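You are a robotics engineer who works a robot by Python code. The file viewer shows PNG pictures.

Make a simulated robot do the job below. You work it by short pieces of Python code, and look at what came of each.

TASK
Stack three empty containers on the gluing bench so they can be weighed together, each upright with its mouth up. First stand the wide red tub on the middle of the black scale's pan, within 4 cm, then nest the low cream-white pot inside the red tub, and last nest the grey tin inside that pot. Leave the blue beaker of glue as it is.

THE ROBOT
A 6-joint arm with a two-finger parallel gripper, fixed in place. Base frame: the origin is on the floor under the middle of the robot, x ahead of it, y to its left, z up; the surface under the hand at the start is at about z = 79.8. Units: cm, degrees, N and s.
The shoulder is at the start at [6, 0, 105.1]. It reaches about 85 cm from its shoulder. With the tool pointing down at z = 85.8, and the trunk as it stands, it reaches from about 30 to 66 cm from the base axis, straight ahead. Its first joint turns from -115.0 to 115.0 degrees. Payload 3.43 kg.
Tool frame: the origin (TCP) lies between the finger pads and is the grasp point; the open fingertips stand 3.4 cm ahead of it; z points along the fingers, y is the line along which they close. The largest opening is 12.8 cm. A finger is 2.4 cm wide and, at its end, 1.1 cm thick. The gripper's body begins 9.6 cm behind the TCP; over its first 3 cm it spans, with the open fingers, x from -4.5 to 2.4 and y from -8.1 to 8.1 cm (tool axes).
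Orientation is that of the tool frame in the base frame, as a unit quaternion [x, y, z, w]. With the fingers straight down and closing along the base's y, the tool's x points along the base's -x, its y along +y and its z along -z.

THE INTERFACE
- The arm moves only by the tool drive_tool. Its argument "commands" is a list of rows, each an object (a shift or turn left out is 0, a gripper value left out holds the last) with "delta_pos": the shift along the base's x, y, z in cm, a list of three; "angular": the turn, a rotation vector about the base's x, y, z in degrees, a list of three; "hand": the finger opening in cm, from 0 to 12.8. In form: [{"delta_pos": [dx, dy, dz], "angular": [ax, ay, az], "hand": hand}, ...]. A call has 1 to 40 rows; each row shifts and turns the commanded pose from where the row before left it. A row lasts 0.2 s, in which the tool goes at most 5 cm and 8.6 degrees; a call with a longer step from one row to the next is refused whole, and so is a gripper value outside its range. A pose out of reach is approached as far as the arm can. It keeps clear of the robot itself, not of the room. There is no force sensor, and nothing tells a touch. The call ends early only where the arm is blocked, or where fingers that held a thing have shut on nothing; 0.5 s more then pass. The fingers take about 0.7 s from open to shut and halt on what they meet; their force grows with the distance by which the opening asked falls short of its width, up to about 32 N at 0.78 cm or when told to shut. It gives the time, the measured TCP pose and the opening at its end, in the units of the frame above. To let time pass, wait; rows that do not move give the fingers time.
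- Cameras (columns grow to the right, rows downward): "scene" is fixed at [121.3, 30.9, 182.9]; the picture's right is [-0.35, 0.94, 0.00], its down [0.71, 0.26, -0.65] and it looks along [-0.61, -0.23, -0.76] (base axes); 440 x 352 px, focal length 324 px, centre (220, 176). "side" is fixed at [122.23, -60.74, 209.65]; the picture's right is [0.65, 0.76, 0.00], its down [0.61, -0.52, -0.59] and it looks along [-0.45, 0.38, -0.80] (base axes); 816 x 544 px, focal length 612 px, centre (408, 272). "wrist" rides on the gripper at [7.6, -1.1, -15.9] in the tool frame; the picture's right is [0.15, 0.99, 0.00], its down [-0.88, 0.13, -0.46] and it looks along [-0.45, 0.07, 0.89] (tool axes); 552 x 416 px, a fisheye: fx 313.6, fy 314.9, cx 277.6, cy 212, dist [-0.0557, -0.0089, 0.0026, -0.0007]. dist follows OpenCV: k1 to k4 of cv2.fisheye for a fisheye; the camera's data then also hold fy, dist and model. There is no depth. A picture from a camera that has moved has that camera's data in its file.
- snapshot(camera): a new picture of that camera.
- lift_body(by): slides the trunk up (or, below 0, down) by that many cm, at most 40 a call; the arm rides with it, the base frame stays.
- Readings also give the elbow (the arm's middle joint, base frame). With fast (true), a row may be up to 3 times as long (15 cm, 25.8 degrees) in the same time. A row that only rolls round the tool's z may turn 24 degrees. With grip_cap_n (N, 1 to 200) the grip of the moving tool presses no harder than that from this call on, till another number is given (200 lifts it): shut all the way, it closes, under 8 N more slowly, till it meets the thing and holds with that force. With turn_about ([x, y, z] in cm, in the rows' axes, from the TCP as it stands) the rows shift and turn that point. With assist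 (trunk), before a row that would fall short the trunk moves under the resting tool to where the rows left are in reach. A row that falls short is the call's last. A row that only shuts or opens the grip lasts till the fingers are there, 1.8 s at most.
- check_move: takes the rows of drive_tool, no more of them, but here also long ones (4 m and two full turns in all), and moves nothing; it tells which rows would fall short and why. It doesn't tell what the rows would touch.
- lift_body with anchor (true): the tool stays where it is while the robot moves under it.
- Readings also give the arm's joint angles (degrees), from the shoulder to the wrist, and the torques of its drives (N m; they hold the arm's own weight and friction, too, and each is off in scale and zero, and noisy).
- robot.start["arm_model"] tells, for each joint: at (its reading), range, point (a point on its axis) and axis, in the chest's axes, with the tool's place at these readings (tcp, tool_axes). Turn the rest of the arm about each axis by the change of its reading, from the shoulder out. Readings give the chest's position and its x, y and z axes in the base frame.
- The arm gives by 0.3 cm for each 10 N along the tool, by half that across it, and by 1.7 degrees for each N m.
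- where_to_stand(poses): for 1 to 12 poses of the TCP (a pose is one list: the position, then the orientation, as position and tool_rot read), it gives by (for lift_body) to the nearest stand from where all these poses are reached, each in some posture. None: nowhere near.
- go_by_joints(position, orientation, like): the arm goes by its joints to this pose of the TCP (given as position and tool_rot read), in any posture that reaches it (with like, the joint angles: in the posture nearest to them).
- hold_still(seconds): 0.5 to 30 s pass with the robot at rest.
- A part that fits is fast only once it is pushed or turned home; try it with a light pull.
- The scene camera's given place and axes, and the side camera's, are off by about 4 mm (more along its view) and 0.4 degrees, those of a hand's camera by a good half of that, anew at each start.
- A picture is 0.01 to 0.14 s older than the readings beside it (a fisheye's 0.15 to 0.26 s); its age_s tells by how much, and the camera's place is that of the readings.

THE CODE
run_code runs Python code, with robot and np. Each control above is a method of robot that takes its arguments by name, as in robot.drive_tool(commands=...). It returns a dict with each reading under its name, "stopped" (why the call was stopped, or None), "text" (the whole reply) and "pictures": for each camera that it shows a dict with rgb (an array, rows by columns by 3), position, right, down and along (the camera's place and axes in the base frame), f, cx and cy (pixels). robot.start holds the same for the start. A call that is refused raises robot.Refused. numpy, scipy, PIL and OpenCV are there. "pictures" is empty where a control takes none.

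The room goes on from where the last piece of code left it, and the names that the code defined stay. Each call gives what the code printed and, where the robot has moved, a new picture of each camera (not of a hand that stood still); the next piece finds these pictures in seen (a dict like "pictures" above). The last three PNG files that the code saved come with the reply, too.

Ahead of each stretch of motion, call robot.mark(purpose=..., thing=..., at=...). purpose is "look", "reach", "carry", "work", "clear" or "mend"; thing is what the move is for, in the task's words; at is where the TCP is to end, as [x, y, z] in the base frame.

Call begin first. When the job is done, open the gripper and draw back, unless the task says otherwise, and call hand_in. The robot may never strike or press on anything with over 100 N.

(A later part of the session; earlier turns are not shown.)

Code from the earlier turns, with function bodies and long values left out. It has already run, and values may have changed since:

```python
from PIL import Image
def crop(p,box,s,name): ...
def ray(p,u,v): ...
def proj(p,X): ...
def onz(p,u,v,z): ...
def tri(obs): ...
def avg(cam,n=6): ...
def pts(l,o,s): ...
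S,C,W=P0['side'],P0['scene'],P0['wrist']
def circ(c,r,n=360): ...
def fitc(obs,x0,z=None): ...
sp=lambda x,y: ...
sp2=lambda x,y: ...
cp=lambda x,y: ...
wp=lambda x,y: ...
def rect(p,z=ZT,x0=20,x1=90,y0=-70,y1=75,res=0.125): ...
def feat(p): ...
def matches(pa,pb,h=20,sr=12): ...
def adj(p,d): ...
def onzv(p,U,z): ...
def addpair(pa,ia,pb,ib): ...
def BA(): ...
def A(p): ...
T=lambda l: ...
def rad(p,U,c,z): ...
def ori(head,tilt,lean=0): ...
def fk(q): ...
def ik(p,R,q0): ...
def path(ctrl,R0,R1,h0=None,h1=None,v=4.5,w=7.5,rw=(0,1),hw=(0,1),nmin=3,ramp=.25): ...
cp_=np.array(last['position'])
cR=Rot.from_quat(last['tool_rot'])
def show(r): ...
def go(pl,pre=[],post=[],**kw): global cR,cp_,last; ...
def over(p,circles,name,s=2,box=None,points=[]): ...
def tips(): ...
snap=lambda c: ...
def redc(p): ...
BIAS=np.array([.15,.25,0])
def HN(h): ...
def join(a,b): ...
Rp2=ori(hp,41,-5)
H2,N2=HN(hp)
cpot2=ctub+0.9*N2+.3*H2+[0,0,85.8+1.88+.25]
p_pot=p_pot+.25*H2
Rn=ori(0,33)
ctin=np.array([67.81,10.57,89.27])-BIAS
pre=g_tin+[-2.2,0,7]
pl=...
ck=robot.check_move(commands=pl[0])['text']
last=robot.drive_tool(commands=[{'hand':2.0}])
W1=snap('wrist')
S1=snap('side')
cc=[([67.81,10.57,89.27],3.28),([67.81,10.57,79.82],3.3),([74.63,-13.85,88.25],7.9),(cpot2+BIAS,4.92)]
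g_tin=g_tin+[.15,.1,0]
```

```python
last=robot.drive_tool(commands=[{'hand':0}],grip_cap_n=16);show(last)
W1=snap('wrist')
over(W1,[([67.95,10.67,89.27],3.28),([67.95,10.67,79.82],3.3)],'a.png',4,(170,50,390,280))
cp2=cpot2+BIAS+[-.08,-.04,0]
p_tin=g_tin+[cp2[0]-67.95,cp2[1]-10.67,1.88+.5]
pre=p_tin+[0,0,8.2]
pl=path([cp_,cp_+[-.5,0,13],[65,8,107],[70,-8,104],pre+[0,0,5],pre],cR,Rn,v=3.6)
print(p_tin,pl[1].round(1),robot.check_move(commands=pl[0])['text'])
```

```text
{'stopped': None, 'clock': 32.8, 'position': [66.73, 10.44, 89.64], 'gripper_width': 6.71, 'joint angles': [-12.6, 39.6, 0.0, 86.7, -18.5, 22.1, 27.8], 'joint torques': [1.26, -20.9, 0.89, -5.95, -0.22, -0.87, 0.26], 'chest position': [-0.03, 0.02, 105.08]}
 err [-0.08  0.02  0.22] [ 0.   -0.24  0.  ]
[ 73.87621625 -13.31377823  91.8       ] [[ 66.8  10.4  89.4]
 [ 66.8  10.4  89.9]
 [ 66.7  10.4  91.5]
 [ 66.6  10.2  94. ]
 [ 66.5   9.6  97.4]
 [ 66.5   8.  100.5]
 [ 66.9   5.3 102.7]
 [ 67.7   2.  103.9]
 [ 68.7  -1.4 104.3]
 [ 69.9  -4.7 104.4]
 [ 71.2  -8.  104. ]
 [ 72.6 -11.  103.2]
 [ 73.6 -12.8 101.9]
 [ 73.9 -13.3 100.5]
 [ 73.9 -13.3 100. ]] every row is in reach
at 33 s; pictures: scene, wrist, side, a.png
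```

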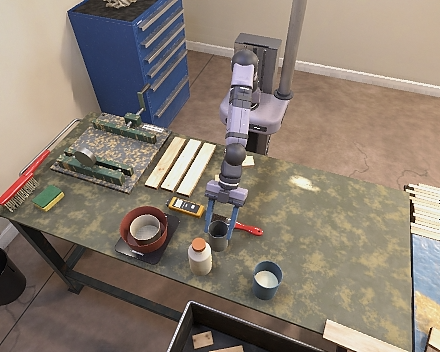

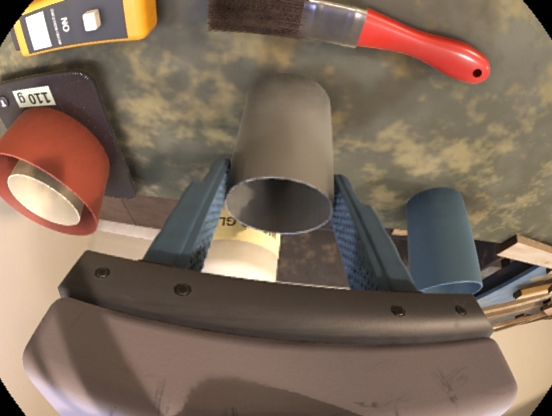

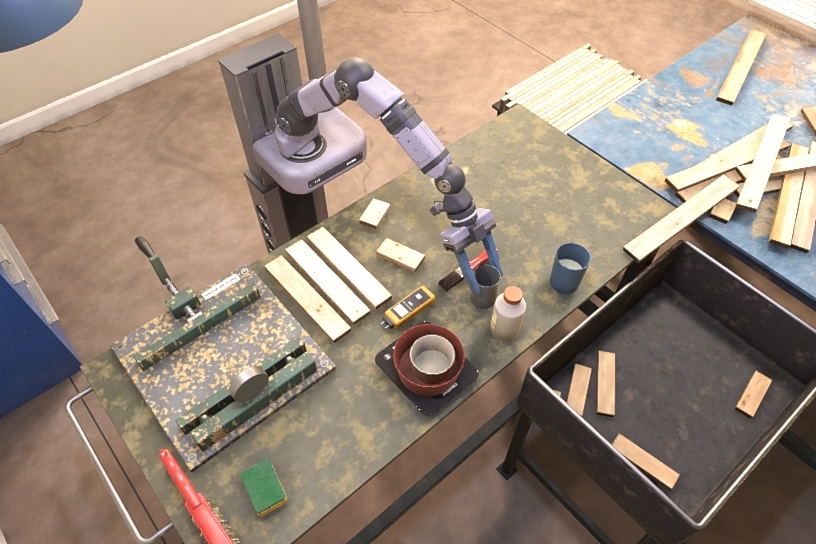

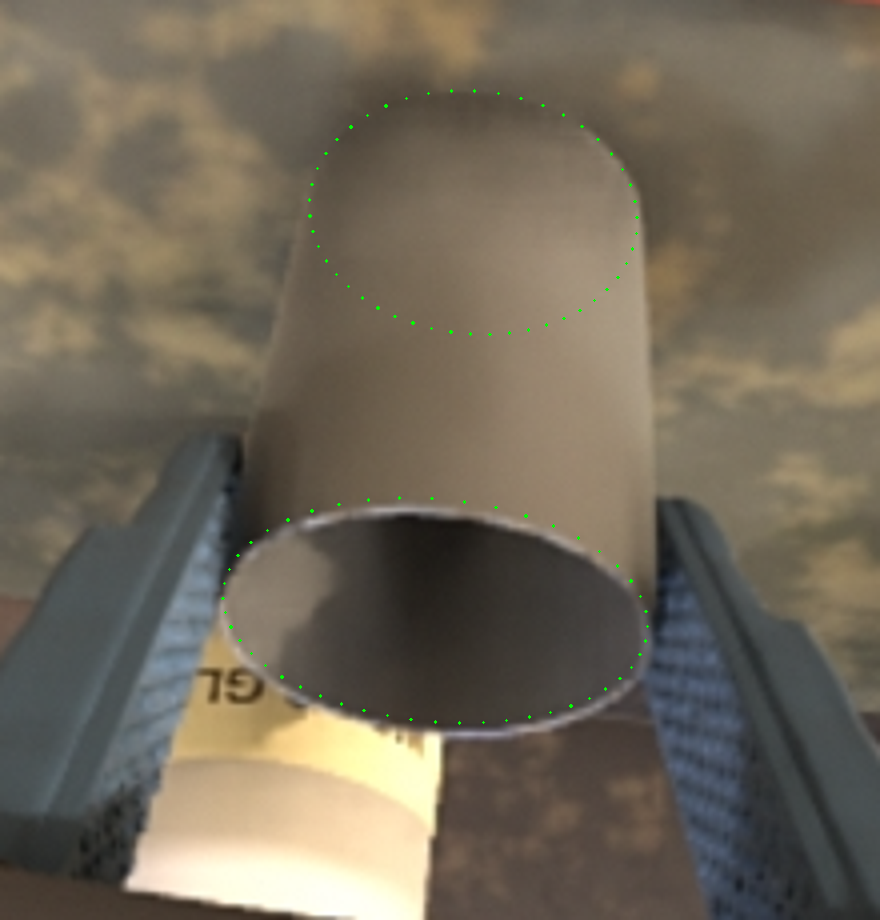

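```python
robot.mark(purpose='carry',thing='grey tin',at=p_tin.tolist())
go(pl)
W1=snap('wrist');S1=snap('side');C1=snap('scene')
dz=last['position'][2]-89.64
cc=[([cp2[0],cp2[1],89.4+dz],3.28),([cp2[0],cp2[1],79.82+dz],3.33),(cp2,4.92)]
over(W1,cc,'a.png',4,(170,0,390,260));over(S1,cc,'b.png',8,(370,290,485,425));over(C1,cc,'c.png',10,(105,180,190,270))
```

```text
{'stopped': None, 'clock': 36.1, 'position': [73.88, -13.21, 100.11], 'gripper_width': 6.71, 'joint angles': [13.8, 50.7, 0.0, 45.9, 9.5, 51.4, -17.6], 'joint torques': [1.14, -24.83, 0.79, -7.6, 0.04, -0.87, 0.29], 'chest position': [-0.02, 0.02, 105.08]}
 err [0.   0.1  0.11] [ 0.   -0.13  0.  ]
at 36 s; pictures: scene, wrist, side, a.png, b.png, c.png
```

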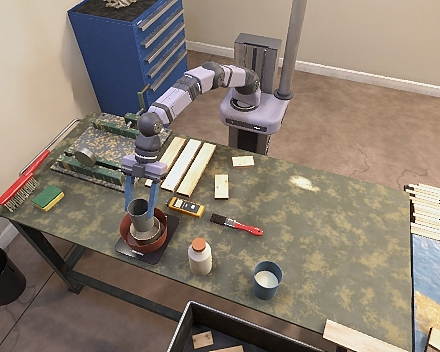

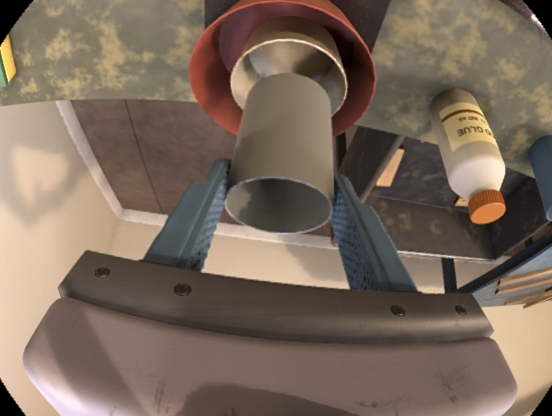

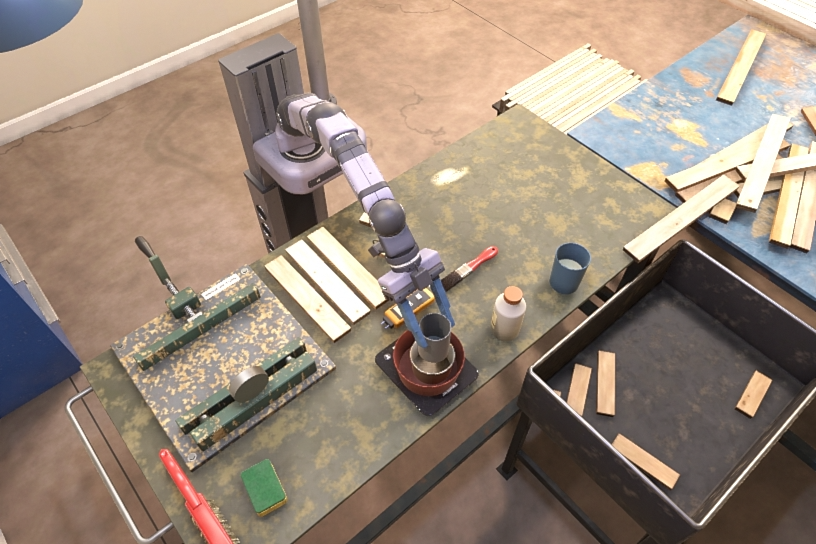

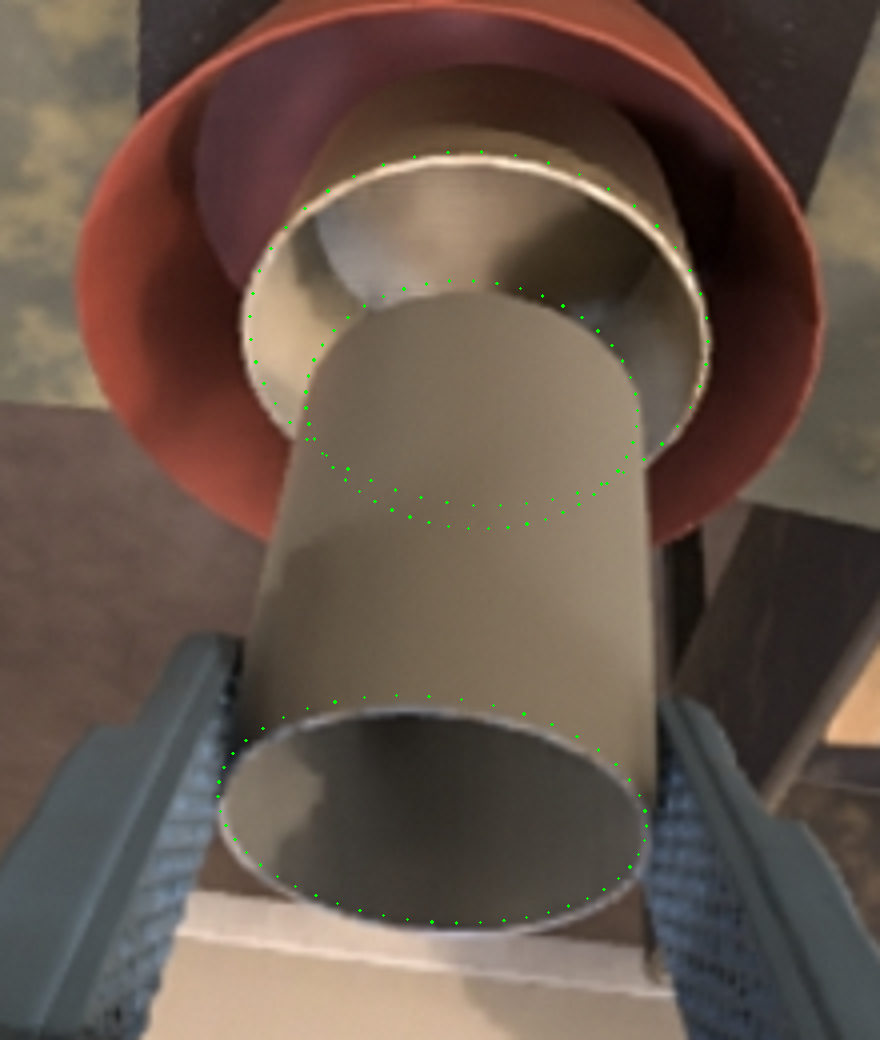

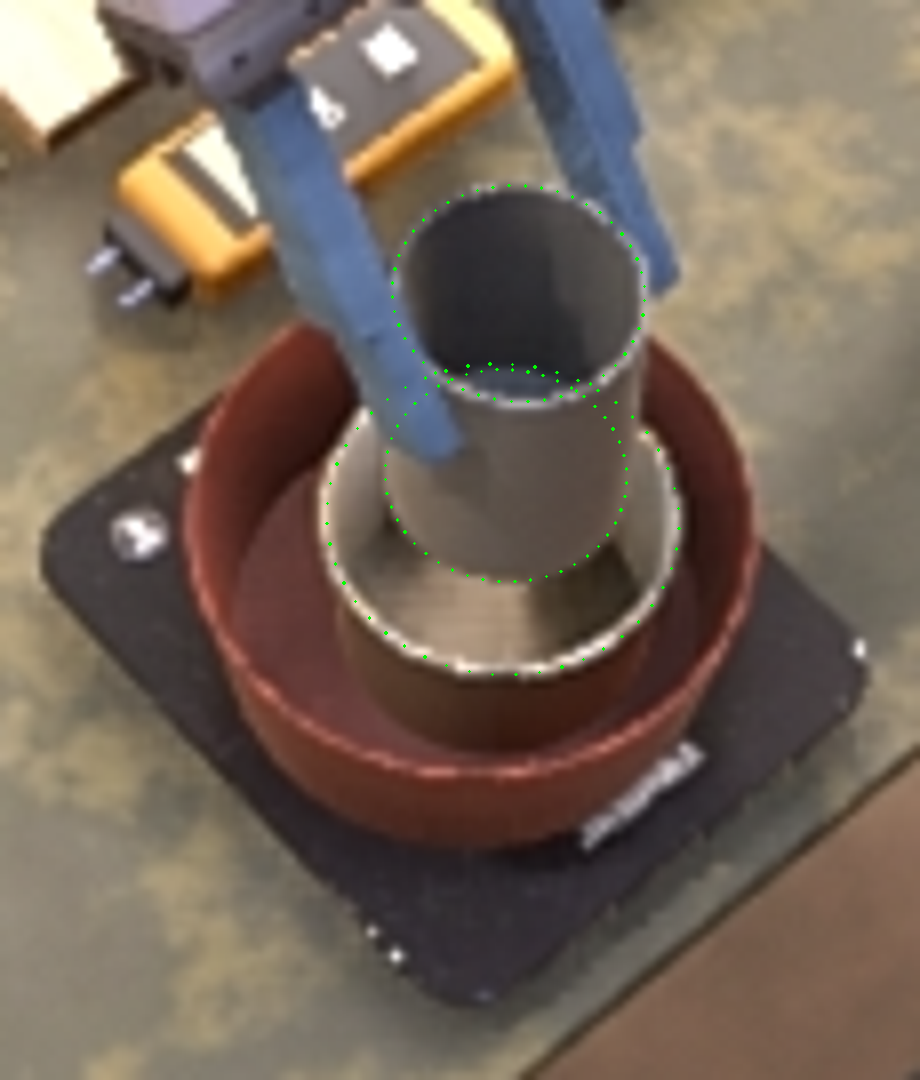

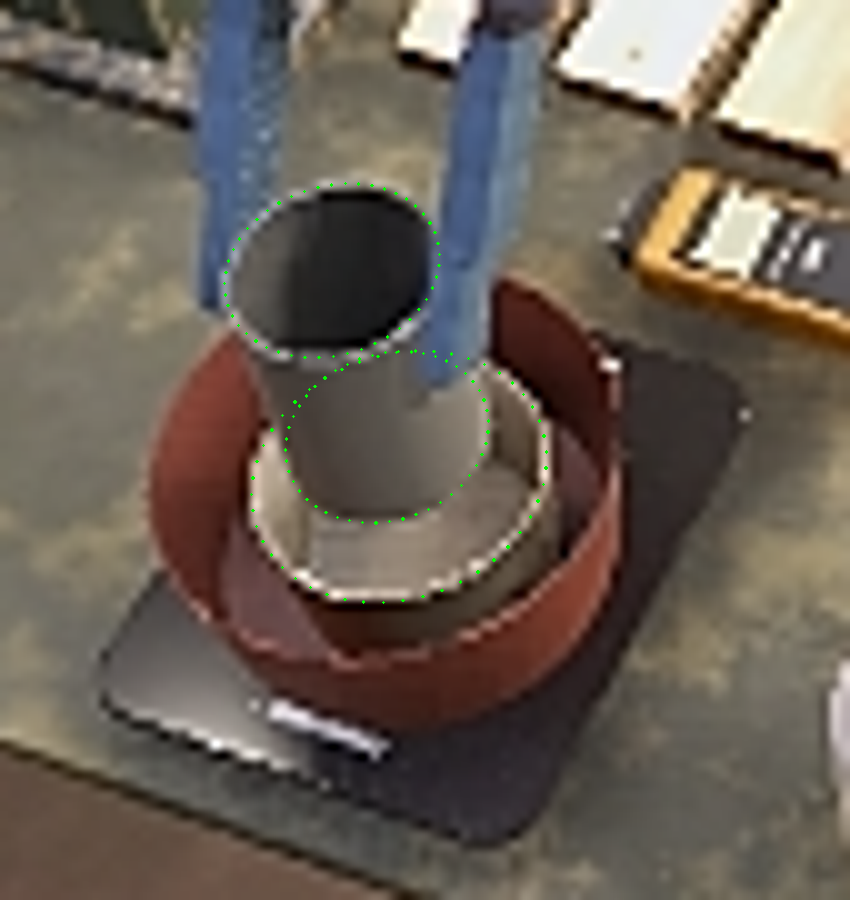

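```python
p_tin=p_tin+[-.05,-.1,.08]
go(path([cp_,p_tin],cR,Rn,v=1.8,ramp=.4))
crop(snap('wrist'),(110,0,460,290),3,'a.png');crop(snap('side'),(370,290,485,425),8,'b.png')
```

```text
{'stopped': None, 'clock': 37.9, 'position': [73.83, -13.3, 92.21], 'gripper_width': 6.71, 'joint angles': [13.8, 53.5, 0.0, 56.1, 12.0, 38.6, -21.1], 'joint torques': [0.94, -20.72, 0.95, -5.62, -0.05, -0.72, 0.31], 'chest position': [-0.06, 0.03, 105.08]}
 err [0.   0.11 0.33] [ 0.   -0.35  0.  ]
at 38 s; pictures: scene, wrist, side, a.png, b.png
```

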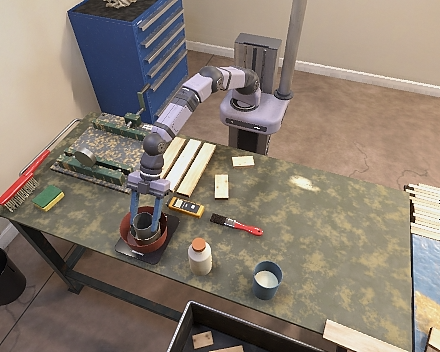

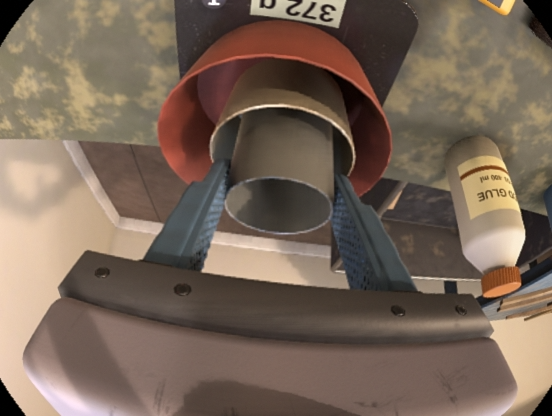

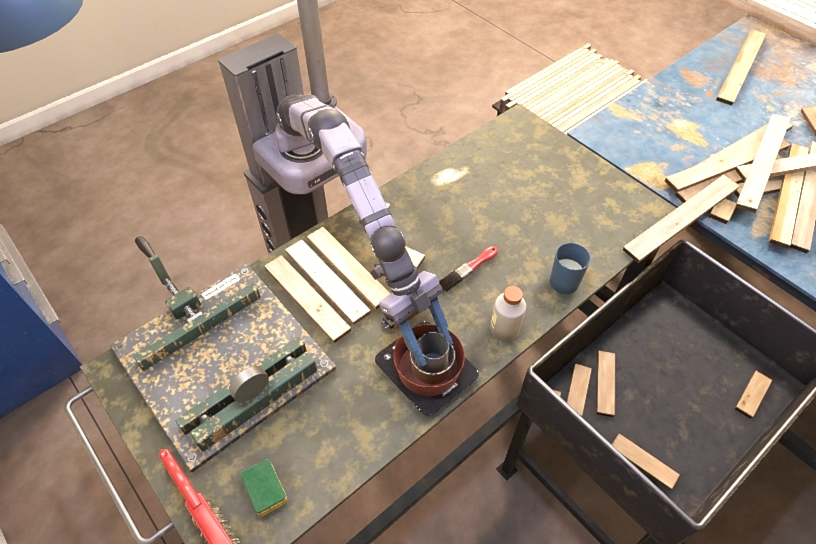

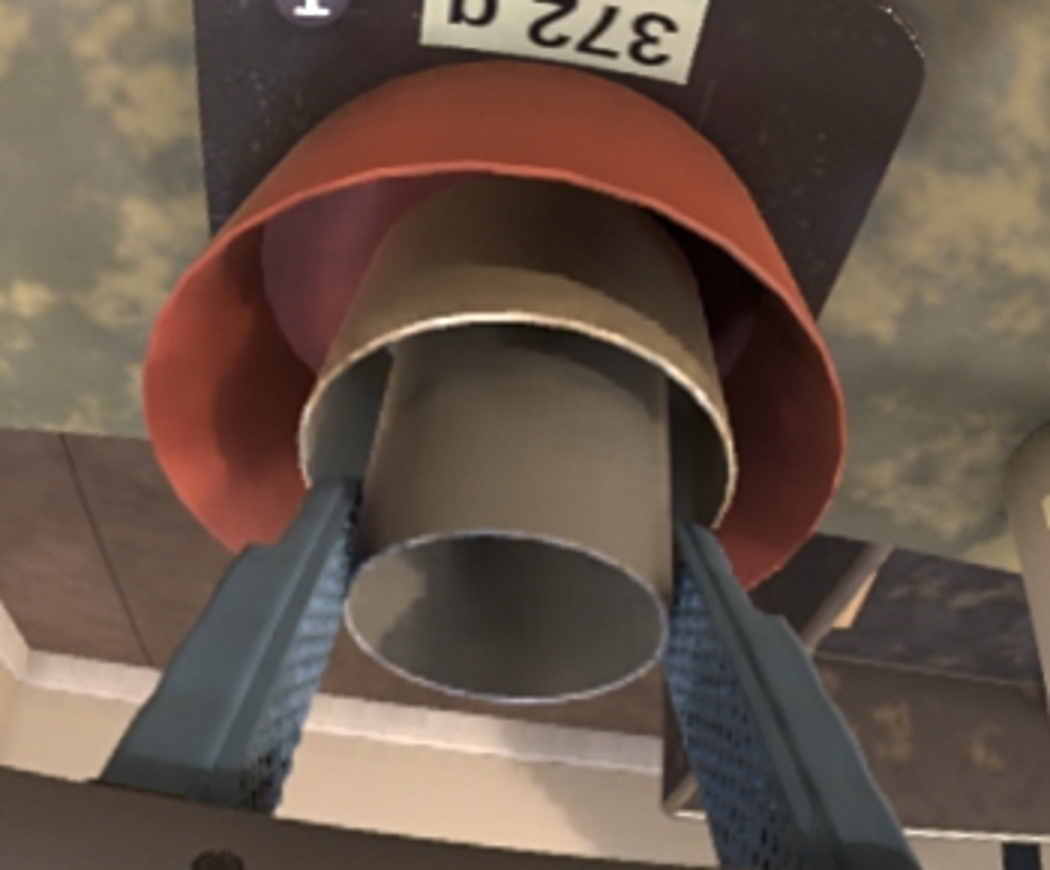

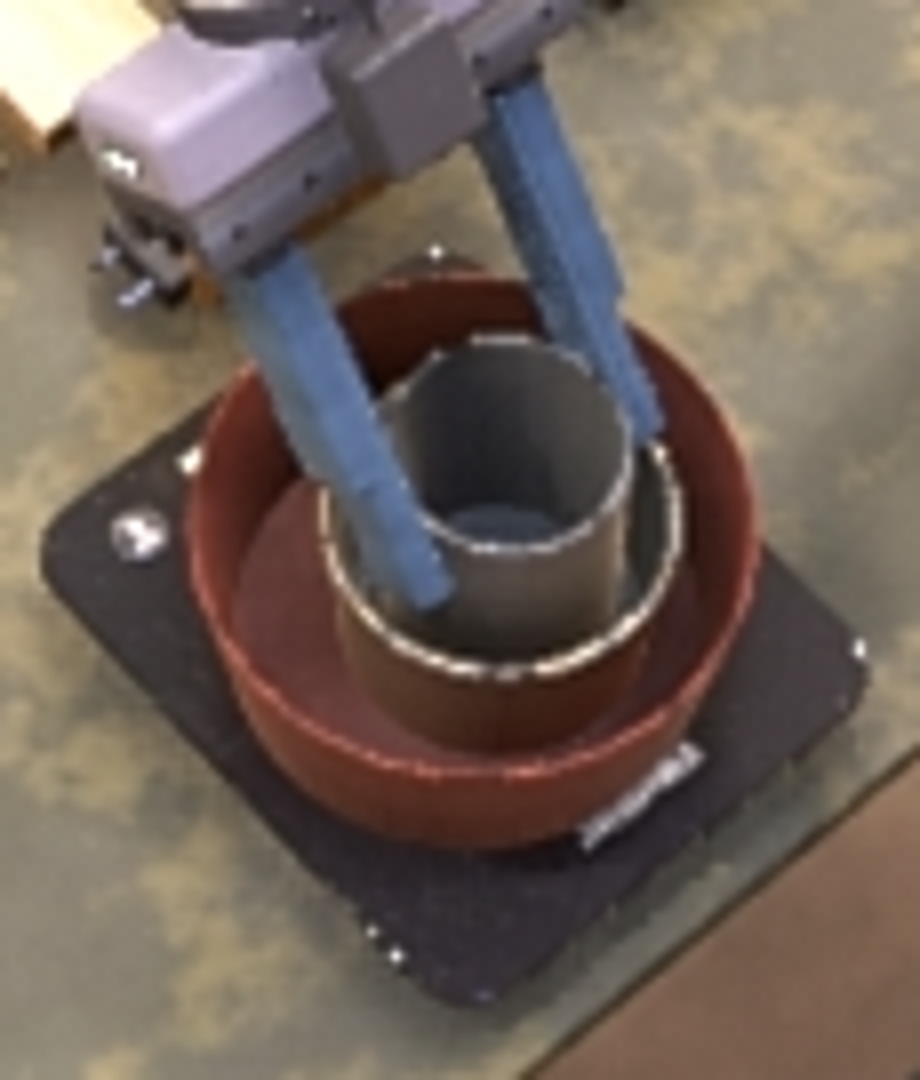

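```python
end=cp_+[-11,0,16]
robot.mark(purpose='clear',thing='grey tin',at=end.tolist())
last=robot.drive_tool(commands=[{'hand':8.4}]);show(last)
assert last['gripper_width']>7.8
go(path([cp_,cp_+[-2,0,8],end],cR,Rn,8.4,12.8,hw=(.1,.7),v=4))
W1=snap('wrist');S1=snap('side');C1=snap('scene')
cc=[([cp2[0],cp2[1],91.95],3.28),(cp2,4.92),([74.63,-13.85,88.25],7.9)]
over(W1,cc,'a.png',4,(160,0,420,220));over(S1,cc,'b.png',8,(370,310,485,425))
Image.fromarray(np.clip(np.abs(S1['rgb'].astype(int)-S['rgb'])*3,0,255).astype(np.uint8)).save('c.png')
```

```text
{'stopped': None, 'clock': 38.5, 'position': [73.71, -13.32, 91.8], 'gripper_width': 8.39, 'joint angles': [13.9, 53.5, 0.0, 56.4, 12.2, 38.3, -21.3], 'joint torques': [1.49, -24.3, 0.82, -6.97, 0.19, -0.9, 0.21], 'chest position': [-0.04, 0.02, 105.07]}
 err [-0.12  0.09 -0.08] [ 0.   -0.24  0.  ]
{'stopped': None, 'clock': 40.3, 'position': [62.84, -13.25, 108.05], 'gripper_width': 12.79, 'joint angles': [17.2, 22.5, 0.0, 78.0, 12.4, 48.1, -22.8], 'joint torques': [0.74, -17.79, 0.69, -6.75, 0.06, -0.74, 0.35], 'chest position': [-0.02, 0.02, 105.07]}
 err [0.01 0.16 0.17] [-0.08 -0.1  -0.14]
at 40 s; pictures: scene, wrist, side, a.png, b.png, c.png
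```

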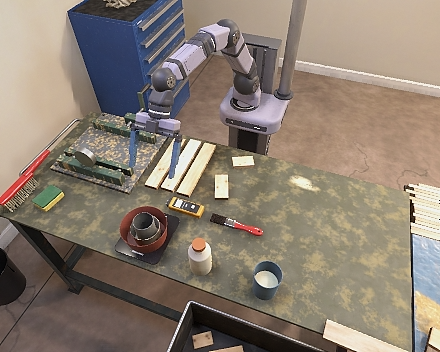

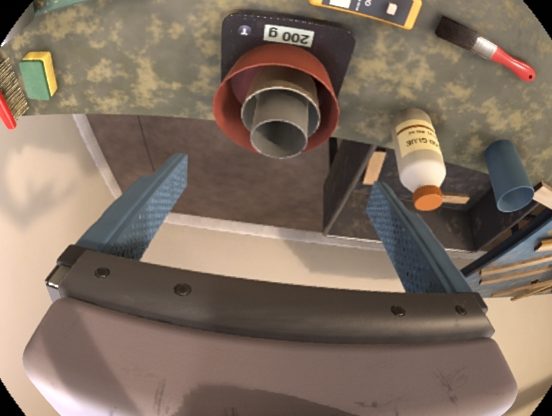

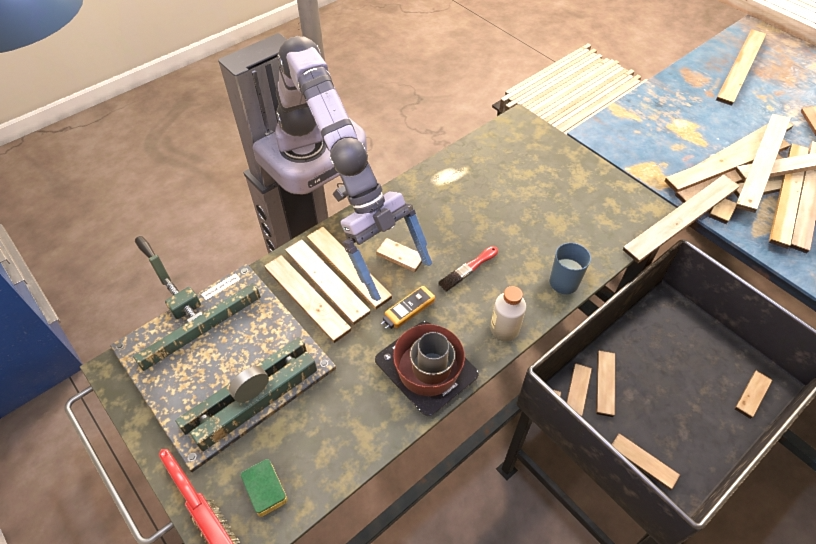

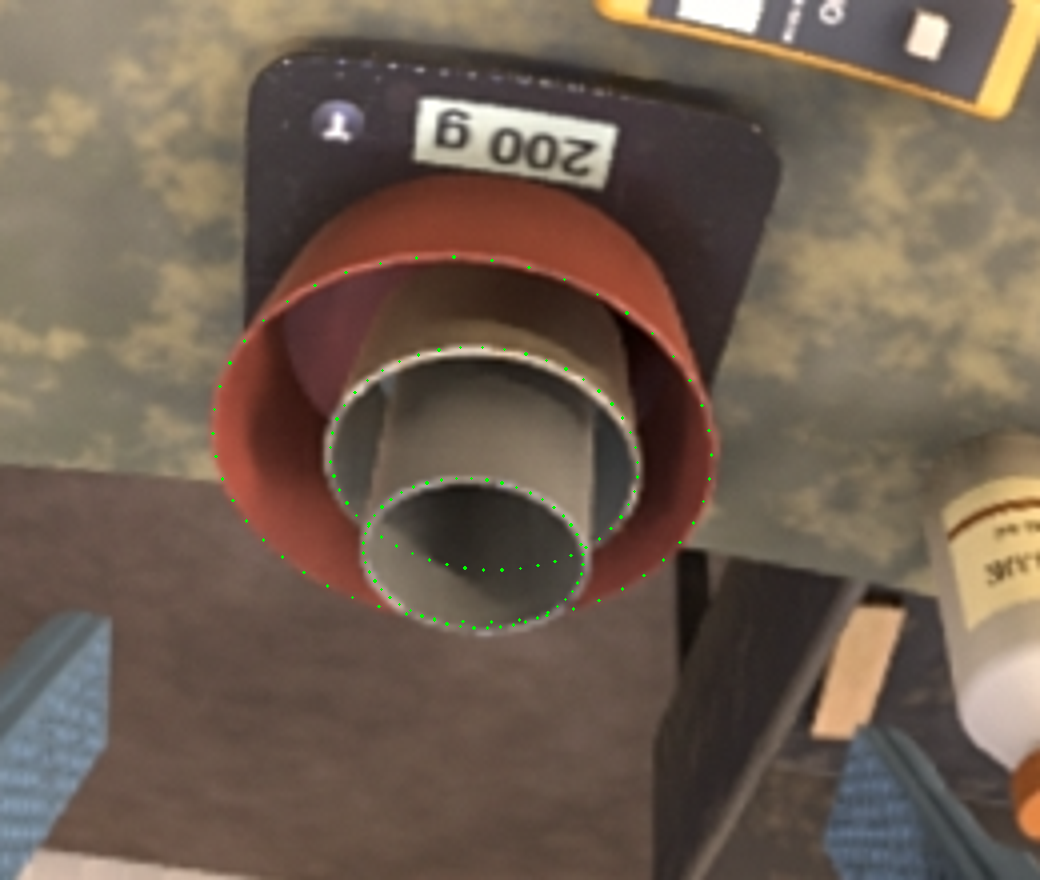

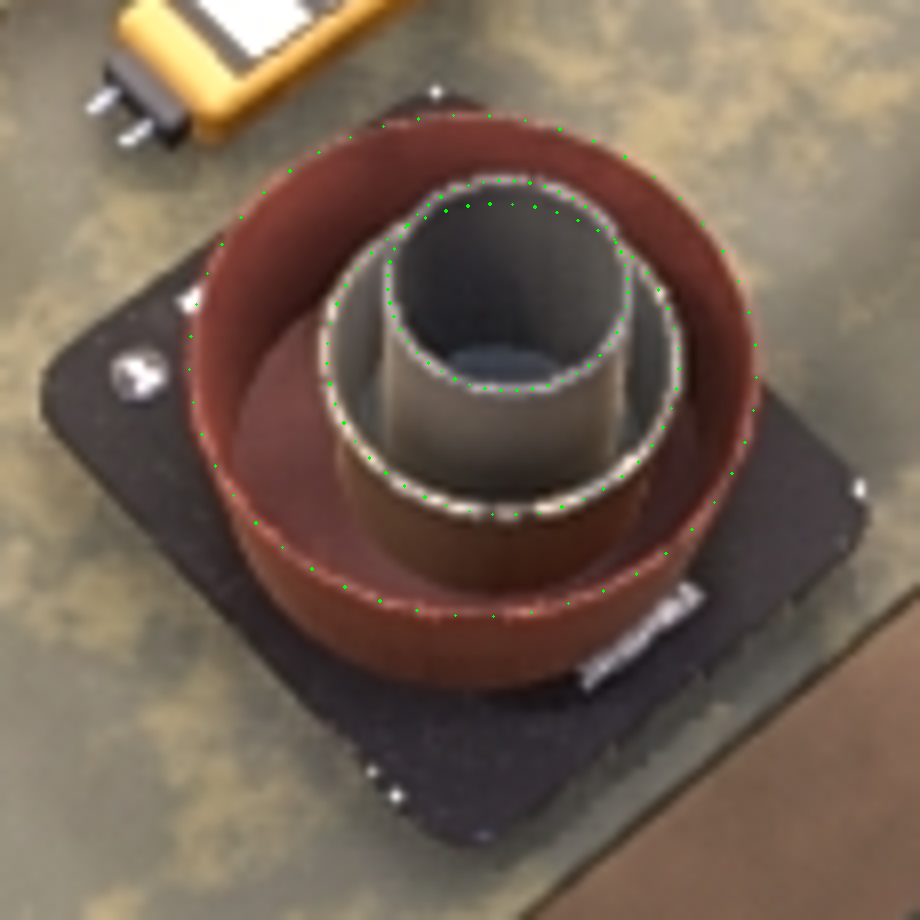

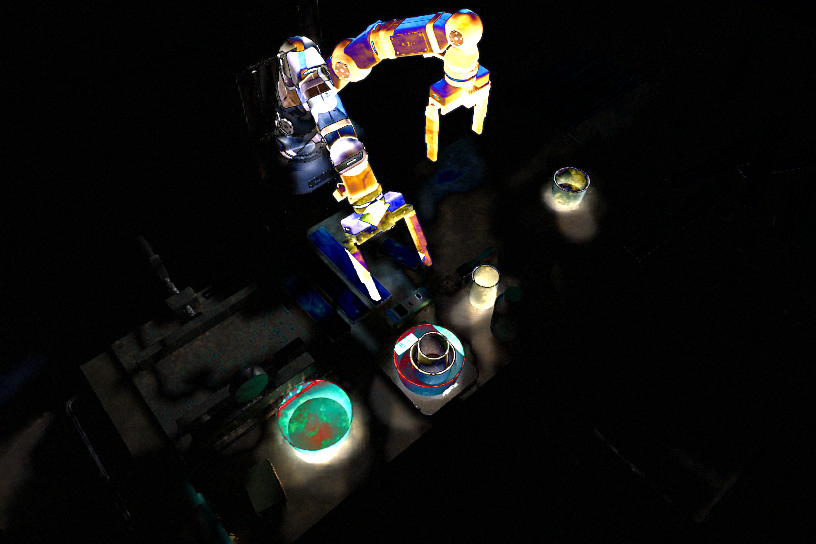

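Request:
hand_in()

```text
Handed in.
```

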